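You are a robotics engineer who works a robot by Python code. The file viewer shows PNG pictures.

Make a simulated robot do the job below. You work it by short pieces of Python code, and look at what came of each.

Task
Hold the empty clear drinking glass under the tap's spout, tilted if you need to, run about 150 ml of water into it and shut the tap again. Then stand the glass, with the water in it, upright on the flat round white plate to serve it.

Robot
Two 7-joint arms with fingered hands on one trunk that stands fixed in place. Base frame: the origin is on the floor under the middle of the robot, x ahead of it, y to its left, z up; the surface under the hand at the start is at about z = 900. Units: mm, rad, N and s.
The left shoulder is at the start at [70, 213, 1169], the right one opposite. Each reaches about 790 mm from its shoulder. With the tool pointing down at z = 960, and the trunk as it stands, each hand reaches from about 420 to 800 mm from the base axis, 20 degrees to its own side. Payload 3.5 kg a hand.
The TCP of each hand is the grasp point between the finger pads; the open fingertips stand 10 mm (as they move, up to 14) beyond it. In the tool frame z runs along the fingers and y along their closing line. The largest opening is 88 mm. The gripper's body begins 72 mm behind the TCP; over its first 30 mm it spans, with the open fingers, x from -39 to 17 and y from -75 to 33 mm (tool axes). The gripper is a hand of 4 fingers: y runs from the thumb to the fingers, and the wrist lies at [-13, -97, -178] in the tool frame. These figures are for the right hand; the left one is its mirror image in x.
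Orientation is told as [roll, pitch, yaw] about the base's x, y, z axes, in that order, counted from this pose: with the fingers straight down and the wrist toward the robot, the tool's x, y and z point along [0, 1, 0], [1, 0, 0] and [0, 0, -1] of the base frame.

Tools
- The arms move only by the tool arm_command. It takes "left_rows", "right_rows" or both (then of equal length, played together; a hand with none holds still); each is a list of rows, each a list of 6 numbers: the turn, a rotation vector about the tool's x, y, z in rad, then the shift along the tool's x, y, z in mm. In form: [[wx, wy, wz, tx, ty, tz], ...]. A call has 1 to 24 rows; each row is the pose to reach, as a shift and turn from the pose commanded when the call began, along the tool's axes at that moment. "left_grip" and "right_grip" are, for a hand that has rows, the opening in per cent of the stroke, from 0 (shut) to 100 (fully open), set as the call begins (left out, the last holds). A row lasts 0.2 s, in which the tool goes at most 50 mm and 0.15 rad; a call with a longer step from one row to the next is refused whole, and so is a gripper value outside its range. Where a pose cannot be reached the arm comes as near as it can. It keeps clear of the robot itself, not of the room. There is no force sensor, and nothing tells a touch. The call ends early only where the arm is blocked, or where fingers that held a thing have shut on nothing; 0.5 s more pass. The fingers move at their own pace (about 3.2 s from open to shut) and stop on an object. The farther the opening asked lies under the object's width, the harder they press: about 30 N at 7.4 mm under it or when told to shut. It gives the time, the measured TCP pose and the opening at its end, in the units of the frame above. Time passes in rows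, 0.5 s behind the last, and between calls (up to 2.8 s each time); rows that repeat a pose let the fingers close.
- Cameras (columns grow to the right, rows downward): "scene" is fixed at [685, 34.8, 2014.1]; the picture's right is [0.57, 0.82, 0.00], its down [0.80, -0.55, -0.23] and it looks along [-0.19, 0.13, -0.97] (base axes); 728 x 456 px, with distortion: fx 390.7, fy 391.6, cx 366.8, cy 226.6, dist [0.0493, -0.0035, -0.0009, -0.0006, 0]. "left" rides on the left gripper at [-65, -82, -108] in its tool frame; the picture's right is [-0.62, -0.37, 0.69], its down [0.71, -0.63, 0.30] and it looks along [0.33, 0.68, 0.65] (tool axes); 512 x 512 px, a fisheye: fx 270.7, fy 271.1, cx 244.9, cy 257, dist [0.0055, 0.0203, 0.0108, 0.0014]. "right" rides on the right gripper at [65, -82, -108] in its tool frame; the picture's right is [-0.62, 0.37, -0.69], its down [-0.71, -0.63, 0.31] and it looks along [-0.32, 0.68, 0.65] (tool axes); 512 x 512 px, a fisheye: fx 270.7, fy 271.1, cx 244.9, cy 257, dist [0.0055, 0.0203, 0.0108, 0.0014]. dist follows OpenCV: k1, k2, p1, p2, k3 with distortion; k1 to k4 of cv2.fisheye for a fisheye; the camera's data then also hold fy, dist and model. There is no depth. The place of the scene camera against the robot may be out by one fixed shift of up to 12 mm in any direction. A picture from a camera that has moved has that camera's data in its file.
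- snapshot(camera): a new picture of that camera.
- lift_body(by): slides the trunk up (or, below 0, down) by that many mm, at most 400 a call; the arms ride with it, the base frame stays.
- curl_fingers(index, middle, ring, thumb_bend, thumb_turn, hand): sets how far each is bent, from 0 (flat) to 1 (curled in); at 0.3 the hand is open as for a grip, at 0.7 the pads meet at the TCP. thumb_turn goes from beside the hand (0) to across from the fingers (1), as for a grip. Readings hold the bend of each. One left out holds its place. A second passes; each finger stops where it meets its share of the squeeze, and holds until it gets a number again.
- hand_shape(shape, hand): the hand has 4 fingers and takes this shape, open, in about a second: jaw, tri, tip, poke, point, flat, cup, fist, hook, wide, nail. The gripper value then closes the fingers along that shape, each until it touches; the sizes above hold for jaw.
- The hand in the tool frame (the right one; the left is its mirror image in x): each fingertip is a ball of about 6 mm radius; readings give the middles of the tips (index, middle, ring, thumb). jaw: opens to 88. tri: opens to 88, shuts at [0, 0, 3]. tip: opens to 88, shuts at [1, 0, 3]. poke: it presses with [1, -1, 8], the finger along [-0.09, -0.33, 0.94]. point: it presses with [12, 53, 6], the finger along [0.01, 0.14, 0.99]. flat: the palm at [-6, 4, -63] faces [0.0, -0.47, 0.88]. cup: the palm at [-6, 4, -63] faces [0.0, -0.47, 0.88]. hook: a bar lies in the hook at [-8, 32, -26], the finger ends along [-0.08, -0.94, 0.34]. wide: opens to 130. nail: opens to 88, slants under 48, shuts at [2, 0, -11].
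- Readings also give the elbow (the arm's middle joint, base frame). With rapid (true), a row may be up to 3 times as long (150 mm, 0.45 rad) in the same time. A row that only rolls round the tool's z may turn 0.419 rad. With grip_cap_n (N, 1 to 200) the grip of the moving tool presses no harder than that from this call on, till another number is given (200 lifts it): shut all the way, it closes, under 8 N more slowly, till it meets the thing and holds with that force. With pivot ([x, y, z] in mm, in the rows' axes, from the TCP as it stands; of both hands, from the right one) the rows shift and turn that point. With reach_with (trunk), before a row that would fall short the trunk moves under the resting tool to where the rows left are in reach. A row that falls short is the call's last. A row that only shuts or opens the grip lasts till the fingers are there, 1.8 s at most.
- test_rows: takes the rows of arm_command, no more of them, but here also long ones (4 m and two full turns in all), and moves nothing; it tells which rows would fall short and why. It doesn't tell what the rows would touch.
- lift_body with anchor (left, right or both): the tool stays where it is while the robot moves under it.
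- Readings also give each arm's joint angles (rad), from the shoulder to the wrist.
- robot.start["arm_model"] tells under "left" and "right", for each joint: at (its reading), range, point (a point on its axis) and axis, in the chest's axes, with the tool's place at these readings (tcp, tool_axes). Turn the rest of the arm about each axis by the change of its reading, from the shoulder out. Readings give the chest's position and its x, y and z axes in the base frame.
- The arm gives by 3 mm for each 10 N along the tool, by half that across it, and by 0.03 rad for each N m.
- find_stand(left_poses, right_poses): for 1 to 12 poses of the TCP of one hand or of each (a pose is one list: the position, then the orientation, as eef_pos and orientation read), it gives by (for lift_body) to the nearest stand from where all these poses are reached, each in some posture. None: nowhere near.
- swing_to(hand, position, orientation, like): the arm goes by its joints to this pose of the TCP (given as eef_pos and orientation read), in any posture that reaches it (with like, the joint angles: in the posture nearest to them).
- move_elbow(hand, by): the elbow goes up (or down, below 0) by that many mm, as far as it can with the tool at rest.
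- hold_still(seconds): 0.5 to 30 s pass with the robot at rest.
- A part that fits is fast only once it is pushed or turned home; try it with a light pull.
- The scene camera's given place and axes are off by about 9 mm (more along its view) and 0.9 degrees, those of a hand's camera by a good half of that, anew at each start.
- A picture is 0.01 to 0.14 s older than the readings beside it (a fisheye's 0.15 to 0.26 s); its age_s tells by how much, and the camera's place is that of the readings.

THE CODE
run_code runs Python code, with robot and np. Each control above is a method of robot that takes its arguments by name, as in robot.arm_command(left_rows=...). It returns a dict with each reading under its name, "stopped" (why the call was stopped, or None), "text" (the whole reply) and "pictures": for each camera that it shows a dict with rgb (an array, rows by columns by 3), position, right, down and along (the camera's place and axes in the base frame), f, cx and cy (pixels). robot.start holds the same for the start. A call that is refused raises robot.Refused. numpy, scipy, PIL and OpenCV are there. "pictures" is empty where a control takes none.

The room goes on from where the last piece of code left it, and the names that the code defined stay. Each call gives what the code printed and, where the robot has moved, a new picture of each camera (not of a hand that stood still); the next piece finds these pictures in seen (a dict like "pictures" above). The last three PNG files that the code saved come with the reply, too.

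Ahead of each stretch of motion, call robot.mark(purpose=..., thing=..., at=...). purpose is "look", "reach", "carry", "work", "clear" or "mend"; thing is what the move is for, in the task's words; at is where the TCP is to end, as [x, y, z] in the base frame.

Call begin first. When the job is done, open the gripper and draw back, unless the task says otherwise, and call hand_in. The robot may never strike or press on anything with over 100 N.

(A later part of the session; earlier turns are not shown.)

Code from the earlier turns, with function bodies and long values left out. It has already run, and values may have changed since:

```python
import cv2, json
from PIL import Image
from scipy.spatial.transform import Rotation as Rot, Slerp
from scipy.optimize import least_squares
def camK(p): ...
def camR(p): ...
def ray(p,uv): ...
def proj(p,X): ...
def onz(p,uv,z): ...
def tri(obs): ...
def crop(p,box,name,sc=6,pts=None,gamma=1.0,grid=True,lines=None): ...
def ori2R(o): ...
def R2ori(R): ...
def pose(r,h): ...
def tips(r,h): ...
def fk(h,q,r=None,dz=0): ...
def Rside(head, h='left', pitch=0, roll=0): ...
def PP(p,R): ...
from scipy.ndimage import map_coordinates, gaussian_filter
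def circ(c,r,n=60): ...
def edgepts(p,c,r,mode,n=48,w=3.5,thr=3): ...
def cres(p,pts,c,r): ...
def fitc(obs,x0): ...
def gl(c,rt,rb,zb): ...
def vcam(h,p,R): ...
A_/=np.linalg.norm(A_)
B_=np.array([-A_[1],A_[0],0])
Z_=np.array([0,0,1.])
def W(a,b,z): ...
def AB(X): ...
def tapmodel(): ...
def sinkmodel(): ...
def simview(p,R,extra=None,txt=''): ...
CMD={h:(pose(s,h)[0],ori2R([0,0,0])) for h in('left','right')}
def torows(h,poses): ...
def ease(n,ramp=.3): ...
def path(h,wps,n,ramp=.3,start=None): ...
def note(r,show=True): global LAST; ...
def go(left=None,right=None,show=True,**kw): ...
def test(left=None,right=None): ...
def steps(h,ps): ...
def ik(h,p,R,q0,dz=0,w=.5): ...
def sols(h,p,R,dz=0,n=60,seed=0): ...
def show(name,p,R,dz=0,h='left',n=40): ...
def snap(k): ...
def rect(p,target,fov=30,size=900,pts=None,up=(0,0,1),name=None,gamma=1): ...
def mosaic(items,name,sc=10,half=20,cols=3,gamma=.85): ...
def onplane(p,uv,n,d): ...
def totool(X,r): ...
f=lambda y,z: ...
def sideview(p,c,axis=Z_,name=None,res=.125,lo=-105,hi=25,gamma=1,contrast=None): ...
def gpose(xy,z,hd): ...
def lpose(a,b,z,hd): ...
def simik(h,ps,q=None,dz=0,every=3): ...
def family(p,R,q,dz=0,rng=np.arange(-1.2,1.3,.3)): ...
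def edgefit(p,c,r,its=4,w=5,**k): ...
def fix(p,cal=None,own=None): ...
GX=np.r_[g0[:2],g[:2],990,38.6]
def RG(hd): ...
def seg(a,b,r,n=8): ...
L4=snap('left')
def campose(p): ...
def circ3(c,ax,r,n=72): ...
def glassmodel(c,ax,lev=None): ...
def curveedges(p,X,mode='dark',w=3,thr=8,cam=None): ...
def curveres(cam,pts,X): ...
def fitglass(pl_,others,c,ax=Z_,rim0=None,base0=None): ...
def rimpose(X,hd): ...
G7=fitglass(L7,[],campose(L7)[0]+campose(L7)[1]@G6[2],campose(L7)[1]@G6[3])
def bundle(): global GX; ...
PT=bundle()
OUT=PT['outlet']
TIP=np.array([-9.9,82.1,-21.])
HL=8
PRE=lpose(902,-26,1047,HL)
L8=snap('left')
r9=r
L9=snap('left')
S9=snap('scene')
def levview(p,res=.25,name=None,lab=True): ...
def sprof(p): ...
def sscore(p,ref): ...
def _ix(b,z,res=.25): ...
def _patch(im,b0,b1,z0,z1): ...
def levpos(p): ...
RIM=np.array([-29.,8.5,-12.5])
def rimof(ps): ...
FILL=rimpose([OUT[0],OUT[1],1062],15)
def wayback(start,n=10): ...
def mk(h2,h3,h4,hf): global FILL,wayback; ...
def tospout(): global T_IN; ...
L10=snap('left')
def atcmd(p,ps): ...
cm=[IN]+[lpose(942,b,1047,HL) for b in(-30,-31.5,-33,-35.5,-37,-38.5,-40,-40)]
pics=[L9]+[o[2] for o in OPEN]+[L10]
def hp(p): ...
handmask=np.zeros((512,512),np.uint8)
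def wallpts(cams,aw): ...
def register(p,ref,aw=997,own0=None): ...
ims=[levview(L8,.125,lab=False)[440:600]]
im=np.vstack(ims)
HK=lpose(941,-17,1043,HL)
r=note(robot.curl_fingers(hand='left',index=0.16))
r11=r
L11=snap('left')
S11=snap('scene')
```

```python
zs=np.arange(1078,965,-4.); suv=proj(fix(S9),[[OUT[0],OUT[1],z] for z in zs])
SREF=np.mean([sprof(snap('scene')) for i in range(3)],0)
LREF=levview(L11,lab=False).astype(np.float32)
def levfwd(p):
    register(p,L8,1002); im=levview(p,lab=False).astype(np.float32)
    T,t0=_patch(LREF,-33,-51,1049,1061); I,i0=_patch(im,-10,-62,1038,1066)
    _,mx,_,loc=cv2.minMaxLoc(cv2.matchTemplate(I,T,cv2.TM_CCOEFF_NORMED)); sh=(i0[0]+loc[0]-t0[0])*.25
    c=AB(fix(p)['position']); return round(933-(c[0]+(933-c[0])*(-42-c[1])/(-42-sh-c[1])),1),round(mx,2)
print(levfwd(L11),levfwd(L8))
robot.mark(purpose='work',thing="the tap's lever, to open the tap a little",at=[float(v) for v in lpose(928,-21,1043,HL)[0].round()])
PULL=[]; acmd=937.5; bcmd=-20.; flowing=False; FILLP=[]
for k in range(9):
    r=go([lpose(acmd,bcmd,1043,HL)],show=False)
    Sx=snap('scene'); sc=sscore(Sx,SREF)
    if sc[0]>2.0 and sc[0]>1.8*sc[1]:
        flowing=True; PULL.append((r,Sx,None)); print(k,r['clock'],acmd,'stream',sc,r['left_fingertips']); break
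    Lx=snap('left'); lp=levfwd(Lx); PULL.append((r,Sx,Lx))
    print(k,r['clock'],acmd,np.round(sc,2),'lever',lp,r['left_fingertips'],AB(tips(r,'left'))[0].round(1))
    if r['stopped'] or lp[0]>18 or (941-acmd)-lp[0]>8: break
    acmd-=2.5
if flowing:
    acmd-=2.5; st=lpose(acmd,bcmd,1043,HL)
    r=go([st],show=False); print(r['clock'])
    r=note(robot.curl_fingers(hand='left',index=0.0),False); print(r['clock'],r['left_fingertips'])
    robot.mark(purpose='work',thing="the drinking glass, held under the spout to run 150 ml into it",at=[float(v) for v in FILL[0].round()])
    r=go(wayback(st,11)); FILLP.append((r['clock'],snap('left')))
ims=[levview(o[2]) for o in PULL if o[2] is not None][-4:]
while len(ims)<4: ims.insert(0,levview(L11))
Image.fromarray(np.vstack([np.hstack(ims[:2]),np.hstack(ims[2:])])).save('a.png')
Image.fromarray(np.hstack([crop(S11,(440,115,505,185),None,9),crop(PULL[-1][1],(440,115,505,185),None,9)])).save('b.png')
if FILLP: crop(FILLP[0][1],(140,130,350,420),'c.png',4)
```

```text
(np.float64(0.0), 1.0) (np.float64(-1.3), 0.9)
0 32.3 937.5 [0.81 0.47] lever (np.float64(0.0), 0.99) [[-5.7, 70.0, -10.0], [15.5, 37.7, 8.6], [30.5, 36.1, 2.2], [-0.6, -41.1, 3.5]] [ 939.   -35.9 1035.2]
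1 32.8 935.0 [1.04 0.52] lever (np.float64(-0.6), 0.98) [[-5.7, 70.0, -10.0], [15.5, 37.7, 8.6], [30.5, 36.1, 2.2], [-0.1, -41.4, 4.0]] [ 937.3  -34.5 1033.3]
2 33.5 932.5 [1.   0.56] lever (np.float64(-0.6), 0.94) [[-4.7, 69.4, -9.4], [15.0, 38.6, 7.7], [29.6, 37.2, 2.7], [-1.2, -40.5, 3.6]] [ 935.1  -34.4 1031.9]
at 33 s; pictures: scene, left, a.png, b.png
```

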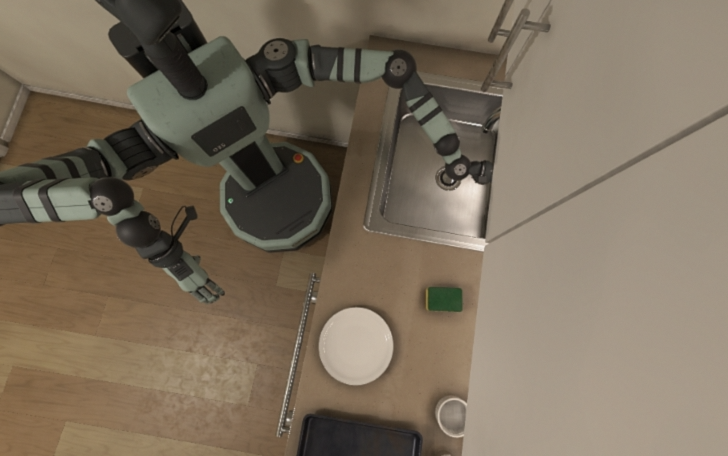

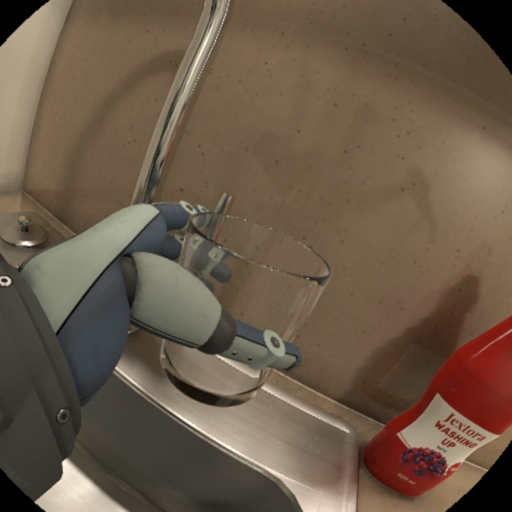

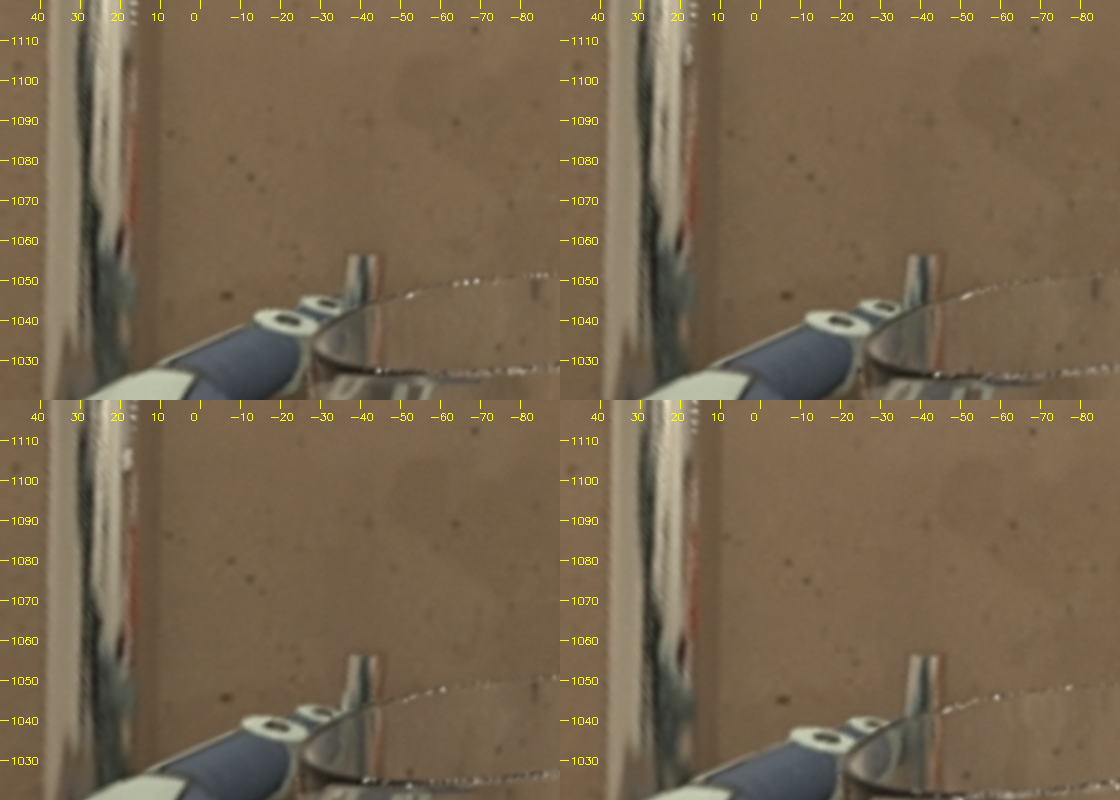

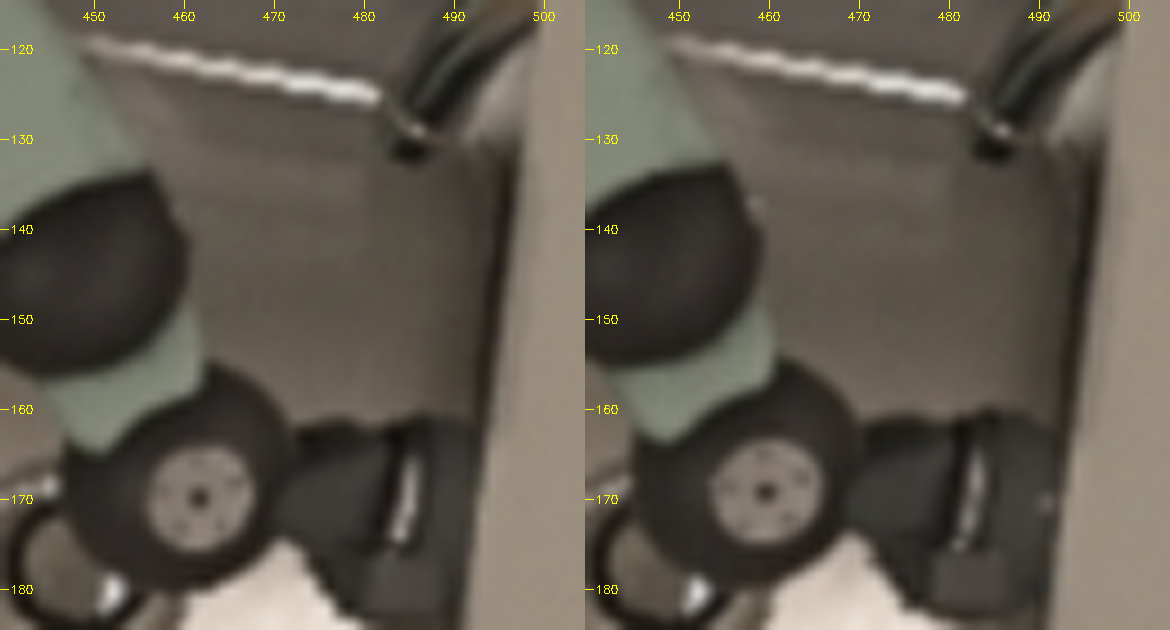

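```python
for (r,_,p),a in zip([(r11,0,L11)]+PULL,(941,937.5,935,932.5)):
    c=lpose(a,-17 if a==941 else -20,1043,HL); f,Rf,_=fk('left',r['left_joint angles'],r9)
    pc=fix(p); pn=fix(atcmd(p,c)); X=W(933,-43,1040); d=AB(pc['position']+((X-pn['position'])@camR(pn).T)@camR(pc)-X)
    print(r['left_bend'],'fk-cmd',AB(f-c[0]).round(1),'read-cmd',AB(pose(r,'left')[0]-c[0]).round(1),np.degrees(Rot.from_matrix(pose(r,'left')[1]@c[1].T).as_rotvec()).round(2),'img',d.round(1))
print()
for p,c in zip([L8]+pics,[PRE]+cm):
    if p is not L8: register(p,L8,1002)
    pc=fix(p); pn=fix(atcmd(p,c)); X=c[0]+c[1]@TIP; print(AB(pc['position']+((X-pn['position'])@camR(pn).T)@camR(pc)-X).round(1))
L12=snap('left'); register(L12,L8,1002)
Image.fromarray(np.hstack([crop(p,(165,180,245,270),None,7) for p in (pics[4],L11,L12)])).save('a.png')
```

```text
[0.12, 0.39, 0.42, 0.33, 0.97] fk-cmd [-2.5 -3.9  3.1] read-cmd [-2.5 -4.   2.8] [-0.09 -0.11 -0.23] img [-1.4 -3.2  2.6]
[0.12, 0.39, 0.42, 0.34, 0.97] fk-cmd [-1.2 -0.3  1.6] read-cmd [ 0.7 -1.2  0.5] [ 0.02  0.01 -0.1 ] img [1.4 0.3 2.7]
[0.12, 0.38, 0.42, 0.34, 0.97] fk-cmd [-1.2 -1.1  1. ] read-cmd [ 1.4  0.3 -1.4] [ 0.01  0.07 -0.2 ] img [3.  0.6 1.6]
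[0.13, 0.38, 0.41, 0.34, 0.97] fk-cmd [-1.1  0.3  0.5] read-cmd [ 1.8  0.8 -1.5] [-0.06  0.18 -0.01] img [2.4 2.1 0. ]

[ 2.2 -0.5 -1. ]
[-2.4 -1.2 -0.5]
[ 0.9  1.  -0.1]
[1.3 1.2 0.8]
[ 2.  -1.1 -0.1]
[1.4 7.3 1.5]
[1.2 5.  1.2]
[ 2.2  2.3 -0.8]
[ 2.   3.6 -0.4]
[ 2.   3.6 -0.4]
at 33 s; pictures: a.png
```

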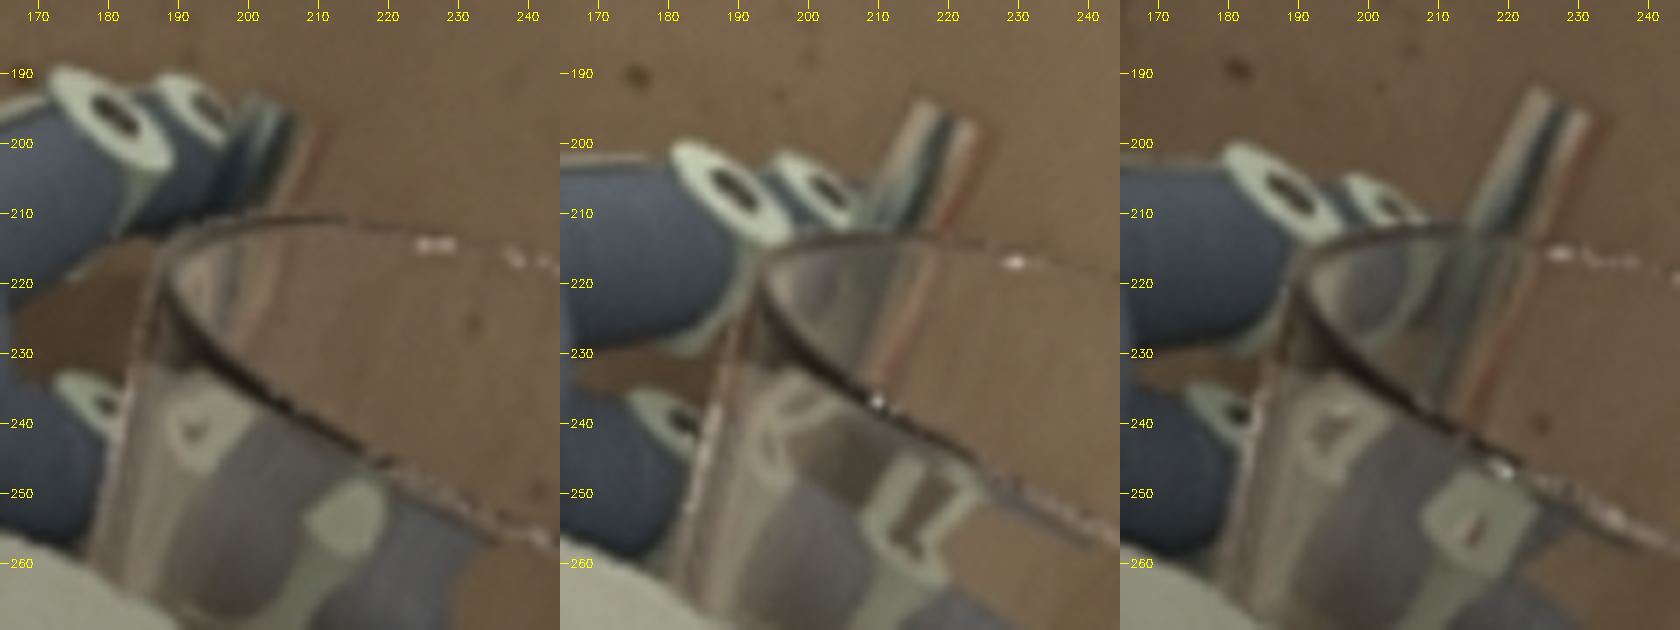

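```python
p_,R_=campose(L12); L12['own']=np.zeros(6)
G12=fitglass(L12,[],p_+R_@G7[2],R_@G7[3],rim0=[(192,220),(210,212),(250,220),(300,243),(330,272),(318,279),(280,270),(240,254),(208,236)],base0=[(168,380),(185,397),(200,403),(222,406),(240,403)])
def upright(R,axt):
    a=R@axt; v=np.cross(a,Z_); return Rot.from_rotvec(v/np.linalg.norm(v)*np.arcsin(np.linalg.norm(v))).as_matrix()@R
PARK=W(775,-293,990)
Rp=upright(RG(-18),G12[3]); RIM12=G12[2]+(RIM-G7[2])
ABV=(PARK+Z_*28-Rp@RIM12,Rp)
ps=path('left',[lpose(895,-24,1045,HL),rimpose(W(810,-190,1045),-6),ABV],11,.3)
print(steps('left',ps),test(ps)); simik('left',ps+[(ABV[0]-Z_*30,Rp)])
crop(L12,(140,190,350,420),'a.png',4,pts=proj(fix(L12),glassmodel(*G12[:2])));
```

```text
rim [ 690.304  583.733 1047.175] tilt deg [-1.581  2.957] in tool [-29.061  12.276 -10.888] [-0.946  0.224 -0.233] res 0.3385379899080982 [40, 22]
(np.float64(34.8867565471453), 0.09309621269010794) every row is in reach
left fingertips at the last pose, as now bent (base frame): [[775.0, 406.0, 1006.0], [777.0, 380.0, 976.0], [769.0, 384.0, 963.0], [749.0, 304.0, 974.0]]
2 [ 672.  535. 1017.] [1.8  1.05 0.93 1.38 0.06 1.05 0.24] 0.0 elbow [ 493.  153. 1140.] j5 [ 620.  -12. 1058.] j6 [ 653.  -67. 1025.]
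5 [ 708.  442. 1013.] [ 1.8   0.94  0.87  1.42 -0.06  0.96  0.2 ] 0.0 elbow [ 497.  121. 1146.] j5 [ 601.  -52. 1051.] j6 [ 626. -113. 1021.]
8 [747. 361. 991.] [ 1.73  0.75  0.84  1.29 -0.15  0.87  0.19] 0.0 elbow [ 496.   66. 1137.] j5 [ 592. -104. 1028.] j6 [ 613. -167.  999.]
11 [757. 343. 954.] [ 1.63  0.66  0.8   1.18 -0.23  0.84  0.21] 0.0 elbow [ 493.   41. 1115.] j5 [ 591. -117.  992.] j6 [ 611. -180.  962.]
at 33 s; pictures: scene, a.png
```

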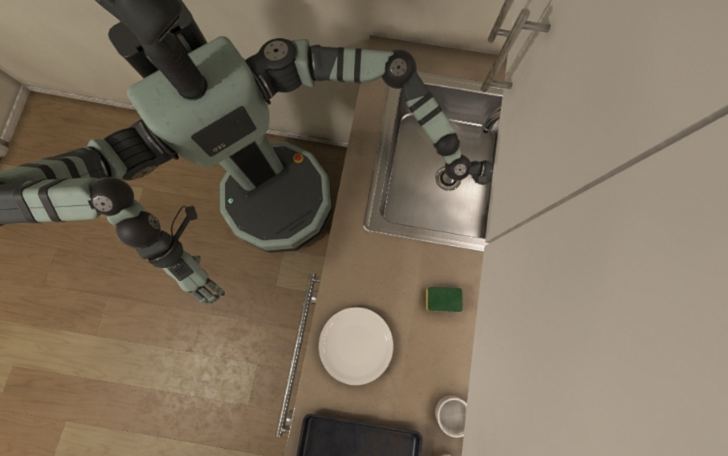

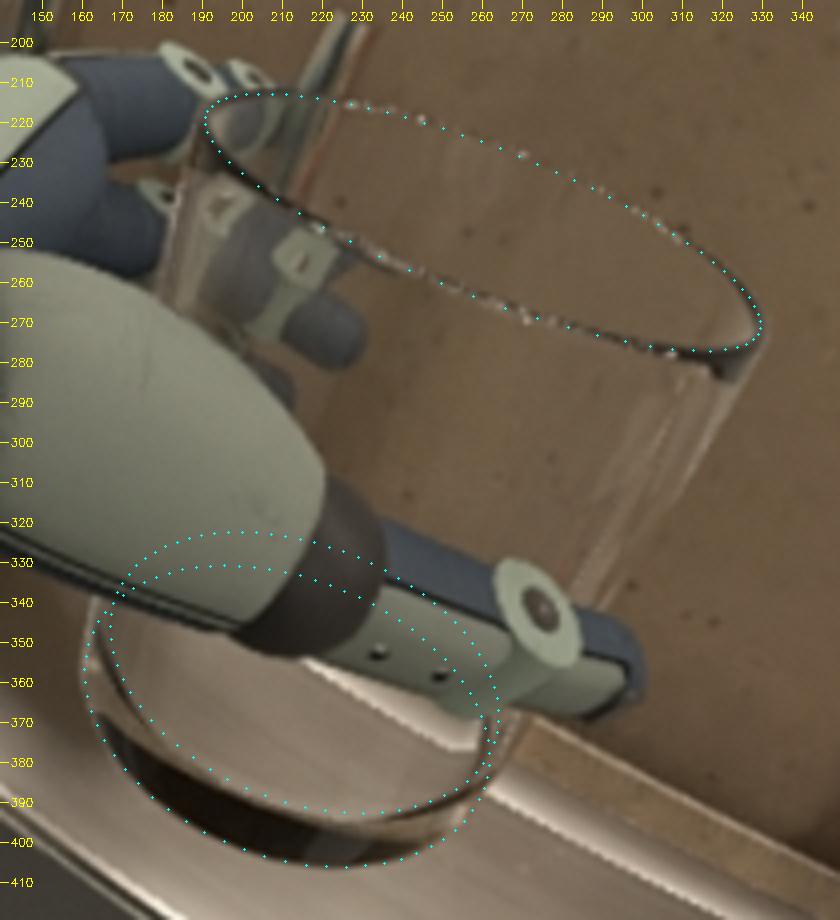

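```python
robot.mark(purpose='mend',thing="the drinking glass: stand it beside the sink to free the hand for the lever",at=[float(v) for v in (ABV[0]-Z_*30).round()])
r=go(ps); r13=r; print(r['left_fingertips'])
```

```text
t 36.7 stopped None chest [4.1, 0.1, 1119.0]
left [759.1 342.4 983.7] err [ 2.374 -0.961 -0.42 ] [-0.105  0.232 -0.204] gap 81.2 [0.25, 0.37, 0.41, 0.34, 0.98] q [1.703, 0.712, 0.846, 1.25, -0.169, 0.838, 0.173] elbow [306.3, 389.5, 1135.8]
right [ 428.3 -211.1 1110.9] err [ 0.7  0.6 -0.3] [0. 0. 0.] gap 87.7 [0.3, 0.3, 0.3, 0.3, 0.97] q [2.831, 0.806, 0.988, 2.194, 1.237, -0.265, -0.264] elbow [153.6, -411.8, 1324.8]
[[-4.1, 57.3, -2.5], [14.9, 39.8, 8.1], [29.8, 37.3, 1.1], [-0.3, -39.1, 3.7]]
at 37 s; pictures: scene, left
```

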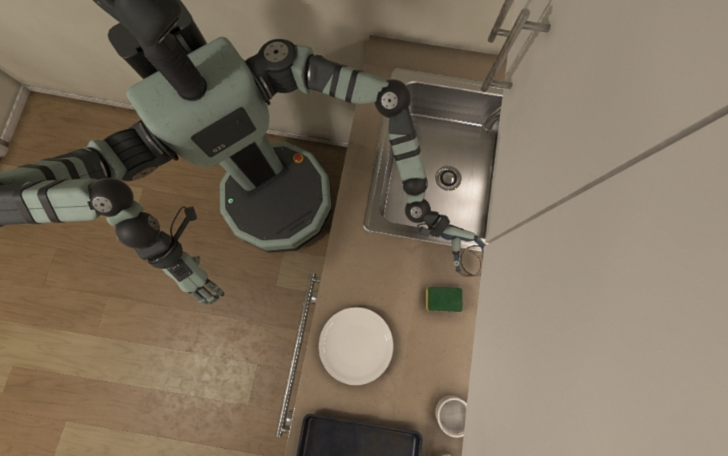

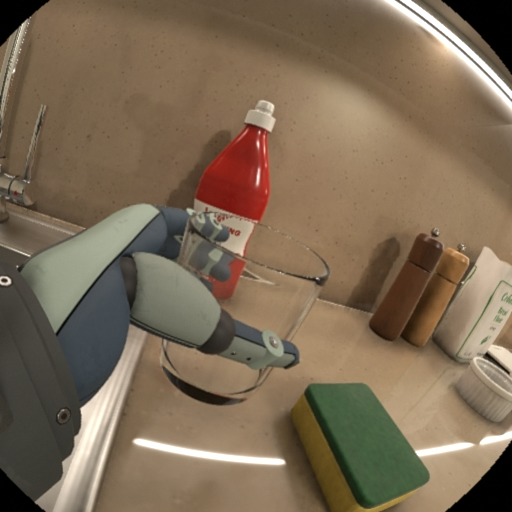

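```python
L13=snap('left'); S13=snap('scene')
p_,R_=campose(L13)
G13=fitglass(L13,[],p_+R_@G12[2],R_@G12[3]); print(AB(G13[0]))
crop(L13,(110,170,370,470),'a.png',3,pts=proj(fix(L13),glassmodel(*G13[:2])))
crop(S13,(410,210,500,320),'b.png',8,pts=proj(fix(S13),circ(np.r_[PARK[:2],900],35.5)),gamma=.8);
```

```text
rim [ 758.218  350.47  1014.901] tilt deg [-0.313 -0.285] in tool [-28.65   12.824 -11.337] [-0.946  0.216 -0.24 ] res 0.37683514265367746 [41, 23]
[ 781.486 -294.963 1014.901]
at 37 s; pictures: a.png, b.png
```

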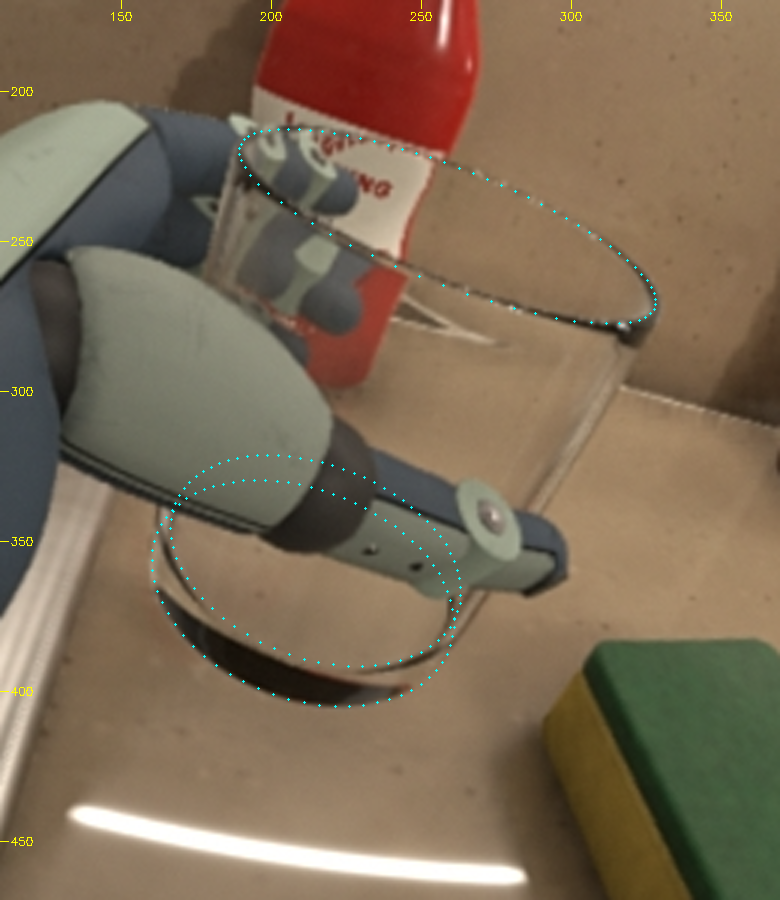

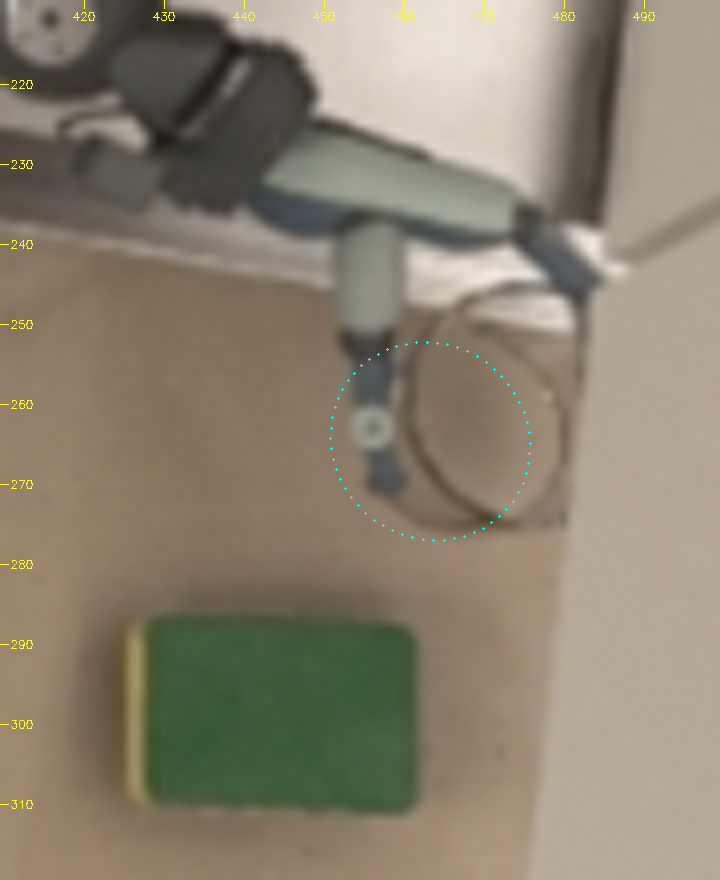

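```python
DN=(ABV[0]-Z_*29.5,Rp)
r=go(path('left',[DN],5,.45)); print(r['left_fingertips']); L14=snap('left')
r=note(robot.hand_shape(hand='left',shape='wide')); r14=r; print(r['left_fingertips'])
crop(L14,(110,170,370,470),'a.png',3);
```

```text
t 38.2 stopped None chest [3.4, -0.2, 1119.6]
left [758.  341.8 957.1] err [ 1.274 -1.561  2.48 ] [-0.203 -0.03  -0.153] gap 80.8 [0.25, 0.37, 0.41, 0.34, 0.98] q [1.639, 0.675, 0.815, 1.192, -0.23, 0.843, 0.194] elbow [312.7, 381.8, 1116.1]
right [ 427.2 -211.2 1110.2] err [-0.4  0.5 -1. ] [0.115 0.    0.114] gap 87.7 [0.3, 0.3, 0.3, 0.3, 0.97] q [2.829, 0.806, 0.986, 2.192, 1.236, -0.264, -0.264] elbow [153.6, -411.8, 1324.8]
[[-4.1, 57.3, -2.5], [14.9, 39.8, 8.1], [30.8, 37.9, 1.4], [-2.3, -38.0, 4.1]]
t 39.1 stopped None chest [3.1, 0.3, 1119.7]
left [758.5 340.9 953.8] err [ 1.774 -2.461 -0.82 ] [-0.125  0.179 -0.159] gap 127.0 [0.14, 0.17, 0.16, 0.0, 1.0] q [1.637, 0.675, 0.813, 1.194, -0.23, 0.843, 0.192] elbow [312.7, 381.8, 1116.1]
right [ 427.6 -211.  1110.2] err [ 0.   0.7 -1. ] [0. 0. 0.] gap 87.7 [0.3, 0.3, 0.3, 0.3, 0.97] q [2.829, 0.806, 0.988, 2.192, 1.237, -0.265, -0.264] elbow [153.6, -411.8, 1324.8]
[[-5.5, 69.6, -11.5], [10.9, 69.1, -9.6], [24.5, 66.5, -10.3], [-0.4, -70.4, -10.5]]
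at 39 s; pictures: scene, left, a.png
```

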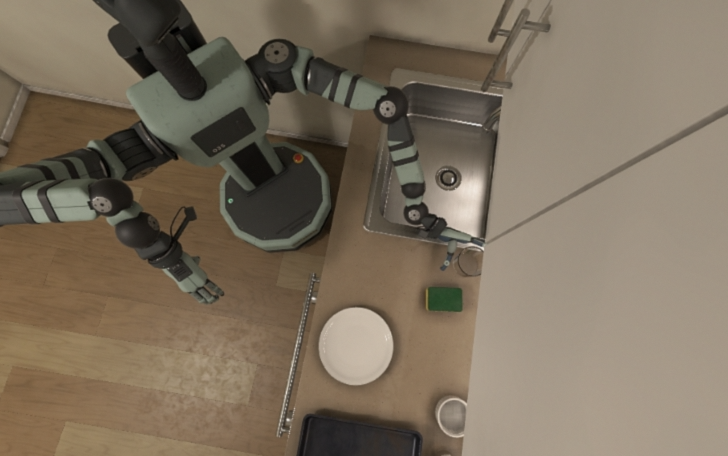

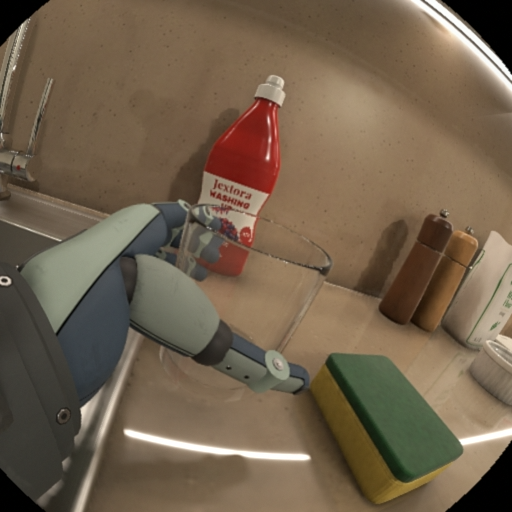

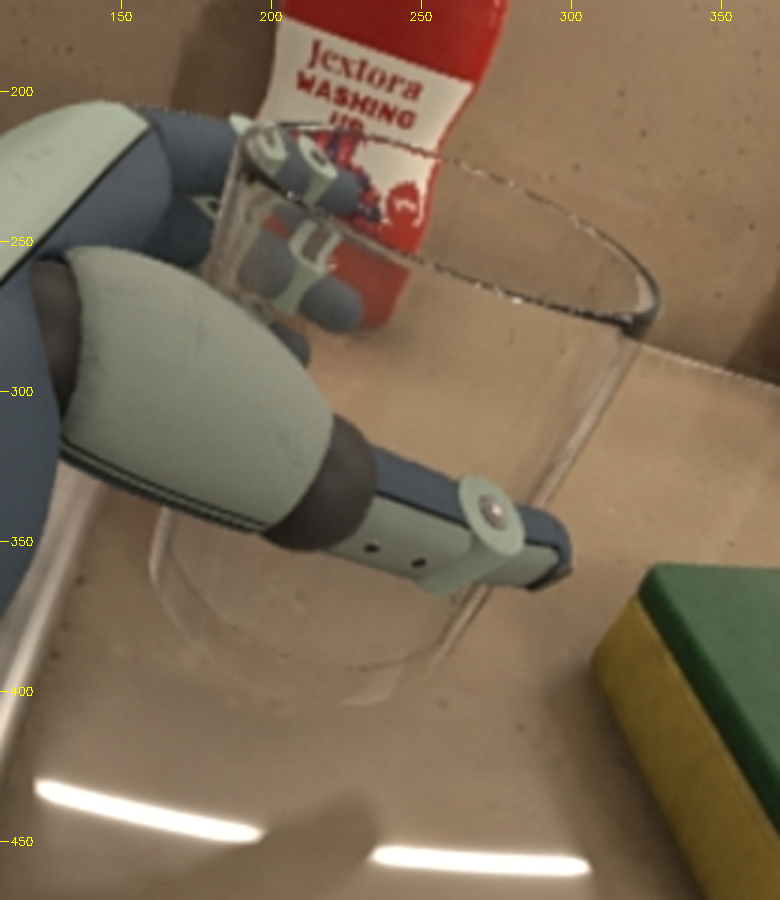

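```python
L15=snap('left'); S15=snap('scene')
BAR=np.array([8,32,-26.]); HH=11
def hpose(a,b,z): R=Rside(HH); return W(a,b,z)-R@BAR,R
HPRE=hpose(922,-42,1090)
fw=Rp[:,2]*[1,1,0]; fw/=np.linalg.norm(fw)
ps=path('left',[(DN[0]-fw*45+Z_*22,Rp),(DN[0]-fw*95+Z_*75+B_*20,Rside(-8,pitch=7,roll=6)),HPRE],12,.3)
print(steps('left',ps),test(ps)); simik('left',ps)
robot.mark(purpose='reach',thing="the tap's lever",at=[float(v) for v in hpose(943,-41,1052)[0].round()])
r=go(ps)
r=note(robot.hand_shape(hand='left',shape='hook')); r16=r; print(r['left_fingertips'],AB(tips(r,'left'))); print(AB(fk('left',r['left_joint angles'])[2]).round())
```

```text
(np.float64(49.73656952070146), 0.13715575553770085) every row is in reach
left fingertips at the last pose, as now bent (base frame): [[686.0, 667.0, 1103.0], [689.0, 667.0, 1087.0], [688.0, 664.0, 1073.0], [713.0, 530.0, 1098.0]]
2 [707. 359. 981.] [ 1.79  0.85  0.72  1.49 -0.32  0.93  0.08] 0.0 elbow [ 496.   97. 1144.] j5 [ 574.  -67. 1013.] j6 [ 587. -134.  989.]
5 [ 652.  410. 1047.] [ 1.86  1.08  0.91  1.76 -0.18  1.21  0.13] 0.0 elbow [ 489.  161. 1148.] j5 [ 550.  -35. 1060.] j6 [ 560. -104. 1043.]
8 [ 676.  530. 1089.] [1.78 1.09 1.14 1.41 0.04 1.06 0.27] 0.0 elbow [ 489.  162. 1142.] j5 [ 619.  -15. 1097.] j6 [ 653.  -76. 1078.]
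11 [ 708.  602. 1098.] [1.71 0.95 1.19 0.96 0.06 0.83 0.33] 0.0 elbow [ 496.  118. 1135.] j5 [ 673.  -14. 1103.] j6 [ 724.  -62. 1085.]
t 42.7 stopped None chest [2.9, 0.8, 1119.7]
left [ 711.6  600.4 1098.3] err [ 3.626 -1.165  0.3  ] [-0.03   0.157 -0.217] gap 129.5 [0.13, 0.15, 0.12, 0.0, 1.0] q [1.726, 0.951, 1.168, 0.976, 0.077, 0.831, 0.34] elbow [261.9, 439.6, 1139.5]
right [ 426.6 -210.5 1112.2] err [-1.   1.2  1. ] [0. 0. 0.] gap 87.7 [0.3, 0.3, 0.3, 0.3, 0.97] q [2.829, 0.806, 0.988, 2.192, 1.236, -0.265, -0.264] elbow [153.6, -411.8, 1324.8]
t 44.3 stopped None chest [2.8, 1.2, 1119.2]
left [ 711.5  601.9 1097.4] err [ 3.526  0.335 -0.6  ] [-0.03   0.157 -0.217] gap 40.0 [0.58, 0.51, 0.53, 0.75, 0.14] q [1.724, 0.951, 1.166, 0.974, 0.075, 0.829, 0.34] elbow [261.9, 439.6, 1139.5]
right [ 426.6 -210.5 1112.2] err [-1.   1.2  1. ] [0. 0. 0.] gap 87.7 [0.3, 0.3, 0.3, 0.3, 0.97] q [2.829, 0.806, 0.988, 2.192, 1.236, -0.265, -0.264] elbow [153.6, -411.8, 1324.8]
[[-7.5, 29.4, -14.8], [8.5, 31.3, -9.3], [23.8, 28.9, -12.0], [-40.3, 41.0, -35.5]] [[ 932.611  -52.793 1104.941]
 [ 938.178  -54.337 1088.926]
 [ 934.556  -54.749 1073.634]
 [ 922.273  -31.524 1137.799]]
[[ 153.   52. 1119.]
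 [ 201.  100. 1119.]
 [ 288.  114. 1127.]
 [ 496.  120. 1137.]
 [ 672.  -14. 1105.]
 [ 723.  -62. 1087.]
 [ 778.  -60. 1086.]]
at 44 s; pictures: scene, left
```

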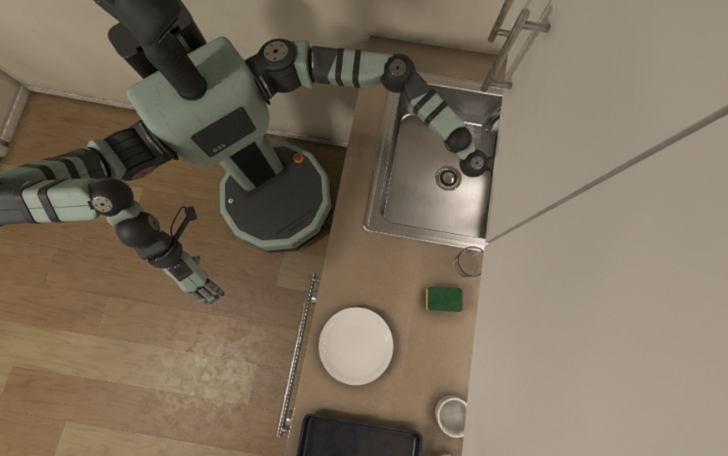

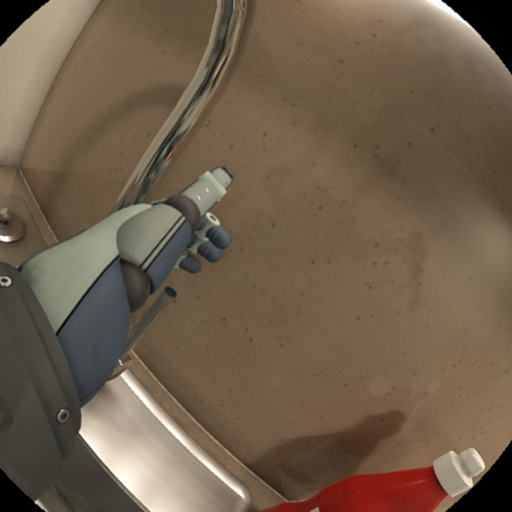

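```python
L16=snap('left'); S16=snap('scene')
crop(L16,(130,190,260,330),'a.png',7,pts=proj(fix(L16),np.r_[[PT['levtip']],tips(r16,'left')]),gamma=.8)
print(proj(fix(L16),PT['levtip']))
e,c=edgefit(L15,np.r_[G13[0][:2],990],38.7,w=6); print('left only',c,AB(c), 'at first grasp',edgefit(L4,np.r_[GX[2:5]],38.7,w=6)[1],GX[2:5])
es=edgepts(S16,np.r_[PARK[:2],990],38.7,'dark',n=72,thr=5); es=es[es[:,0]<480]
o=least_squares(lambda x:cres(fix(S16),es,[x[0],x[1],990.3],38.4),PARK[:2],loss='cauchy',f_scale=.5); print('scene',o.x,AB(np.r_[o.x,0]),len(es))
crop(L15,(140,180,350,420),'b.png',4,pts=proj(fix(L15),glassmodel(np.r_[o.x,990.3],Z_)))
print('in tool at release',totool(np.r_[o.x,958],r14))
```

```text
[174.296 293.93 ]
left only [755.3   350.004 990.584] [ 779.108 -293.21   990.584] at first grasp [627.466 112.707 990.42 ] [627.604 112.423 990.31 ]
scene [753.336 347.824] [ 776.176 -293.338    0.   ] 44
in tool at release [-1.219  5.476 -7.796]
at 44 s; pictures: a.png, b.png
```

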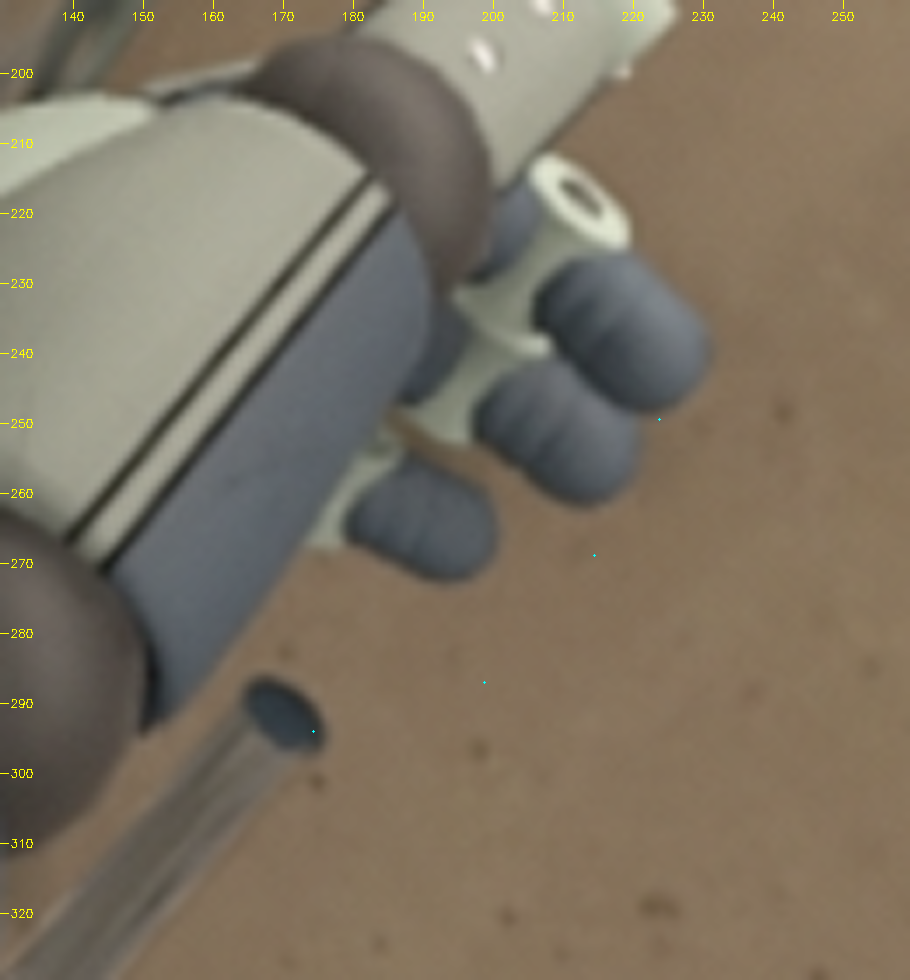

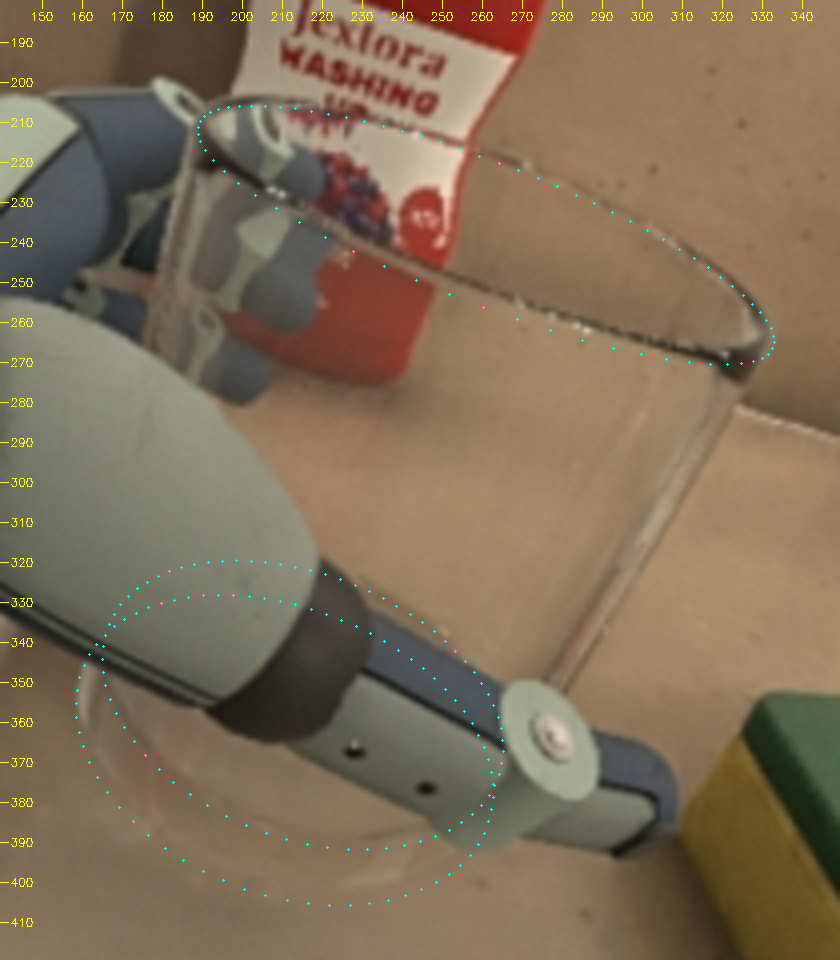

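```python
print(test([CMD['left']]), tips(r16,'left'))
HB=-37.5
ps=path('left',[hpose(938,HB,1086),hpose(940,HB,1052)],6,.35)
print([AB(p+R@BAR).round() for p,R in ps])
r=go(ps); r17=r; print(r['left_fingertips'],AB(tips(r,'left')))
```

```text
every row is in reach
left fingertips at the last pose, as now bent (base frame): [[692.0, 626.0, 1105.0], [696.0, 630.0, 1090.0], [694.0, 628.0, 1074.0], [669.0, 634.0, 1139.0]] [[ 691.481  628.016 1104.941]
 [ 696.485  630.903 1088.926]
 [ 694.24   628.032 1073.634]
 [ 669.067  635.555 1137.799]]
[array([ 926.,  -41., 1090.]), array([ 936.,  -38., 1088.]), array([ 939.,  -37., 1081.]), array([ 940.,  -37., 1069.]), array([ 940.,  -37., 1057.]), array([ 940.,  -38., 1052.])]
STOPPED clock: 44.6
left_eef_pos: [711.7, 602.1, 1097.0]
left_orientation: [-1.568, 0.0, 1.758]
left_finger_gap: 40.0
left_shape: hook
left_bend: [0.59, 0.53, 0.58, 0.75, 0.14]
left_fingertips: [[-7.6, 27.9, -13.5], [7.8, 31.2, -9.0], [24.6, 25.2, -13.0], [-40.3, 41.0, -35.5]]
left_joint angles: [1.724, 0.949, 1.166, 0.97, 0.073, 0.827, 0.34]
left_elbow: [261.9, 439.6, 1139.5]
right_eef_pos: [426.6, -210.5, 1112.2]
right_orientation: [-0.001, 0.001, 0.0]
right_finger_gap: 87.7
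right_shape: jaw
right_bend: [0.3, 0.3, 0.3, 0.3, 0.97]
right_fingertips: [[4.6, 48.8, 2.1], [-9.1, 50.1, 2.8], [-22.5, 50.0, 0.1], [0.1, -50.3, 0.8]]
right_joint angles: [2.829, 0.806, 0.988, 2.192, 1.236, -0.265, -0.264]
right_elbow: [153.6, -411.8, 1324.8]
left joints allow a turn about the tool's z of: [1.222, -1.222]
trunk travel left (down, up): [-683.0, 157.0]
chest position: [2.8, 1.1, 1119.2]
chest axes: [[1.0, 0.0, -0.0029], [0.0, 1.0, -0.0008], [0.0029, 0.0008, 1.0]]
stopped in row 1 (left hand): the held thing left the tool; the commanded pose is now the measured one
t 44.6 stopped stopped in row 1 (left hand): the held thing left the tool; the commanded pose is now the measured one chest [2.8, 1.1, 1119.2]
left [ 711.7  602.1 1097. ] err [ -5.685 -15.456  37.   ] [-0.03   0.157 -0.274] gap 40.0 [0.59, 0.53, 0.58, 0.75, 0.14] q [1.724, 0.949, 1.166, 0.97, 0.073, 0.827, 0.34] elbow [261.9, 439.6, 1139.5]
right [ 426.6 -210.5 1112.2] err [-1.   1.2  1. ] [0. 0. 0.] gap 87.7 [0.3, 0.3, 0.3, 0.3, 0.97] q [2.829, 0.806, 0.988, 2.192, 1.236, -0.265, -0.264] elbow [153.6, -411.8, 1324.8]
[[-7.6, 27.9, -13.5], [7.8, 31.2, -9.0], [24.6, 25.2, -13.0], [-40.3, 41.0, -35.5]] [[ 933.139  -54.774 1104.638]
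 [ 938.682  -54.604 1089.225]
 [ 931.937  -57.226 1072.436]
 [ 922.61   -31.521 1137.399]]
at 45 s; pictures: scene
```

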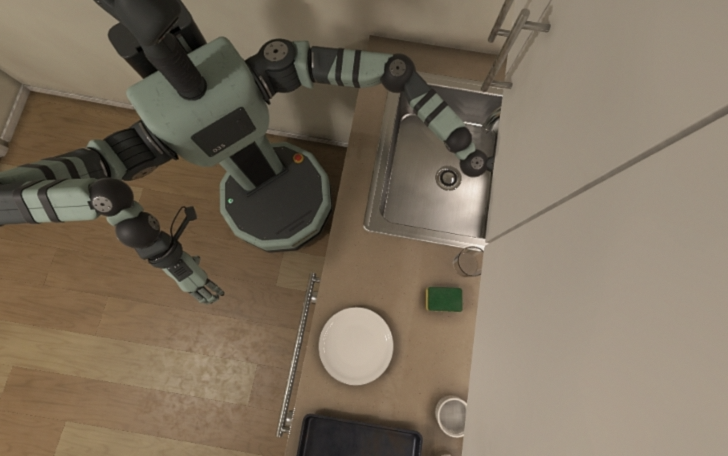

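```python
def go(left=None,right=None,show=True,**kw):
    a={}
    if left: a['left_rows']=torows('left',left)
    if right: a['right_rows']=torows('right',right)
    r=robot.arm_command(**a,**kw)
    if left: CMD['left']=left[-1]
    if right: CMD['right']=right[-1]
    if r['stopped']:
        print('STOPPED',r['stopped'])
        if 'measured' in r['stopped']:
            for h in CMD: CMD[h]=pose(r,h)
    return note(r,show)
CMD['left']=pose(r17,'left'); HB=-39
ps=path('left',[hpose(938,HB,1086),hpose(941,HB,1052)],6,.35)
r=go(ps); r17=r; print(r['left_fingertips'],AB(tips(r,'left')))
```

```text
t 46.3 stopped None chest [2.7, 1.2, 1119.2]
left [ 718.6  617.  1060.3] err [-0.555 -0.217  0.3  ] [ 0.082  0.179 -0.274] gap 40.0 [0.59, 0.53, 0.58, 0.75, 0.13] q [1.616, 0.88, 1.143, 0.796, 0.01, 0.742, 0.398] elbow [279.2, 426.2, 1117.4]
right [ 426.5 -210.5 1112.3] err [-1.1  1.2  1.1] [0. 0. 0.] gap 87.7 [0.3, 0.3, 0.3, 0.3, 0.97] q [2.829, 0.806, 0.988, 2.192, 1.236, -0.265, -0.264] elbow [153.6, -411.8, 1324.8]
[[-7.6, 27.9, -13.5], [7.8, 31.2, -9.0], [24.6, 25.2, -13.0], [-40.3, 41.0, -35.5]] [[ 948.593  -49.261 1067.994]
 [ 954.154  -49.065 1052.588]
 [ 947.427  -51.66  1035.787]
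 [ 938.026  -26.061 1100.781]]
at 46 s; pictures: scene, left
```

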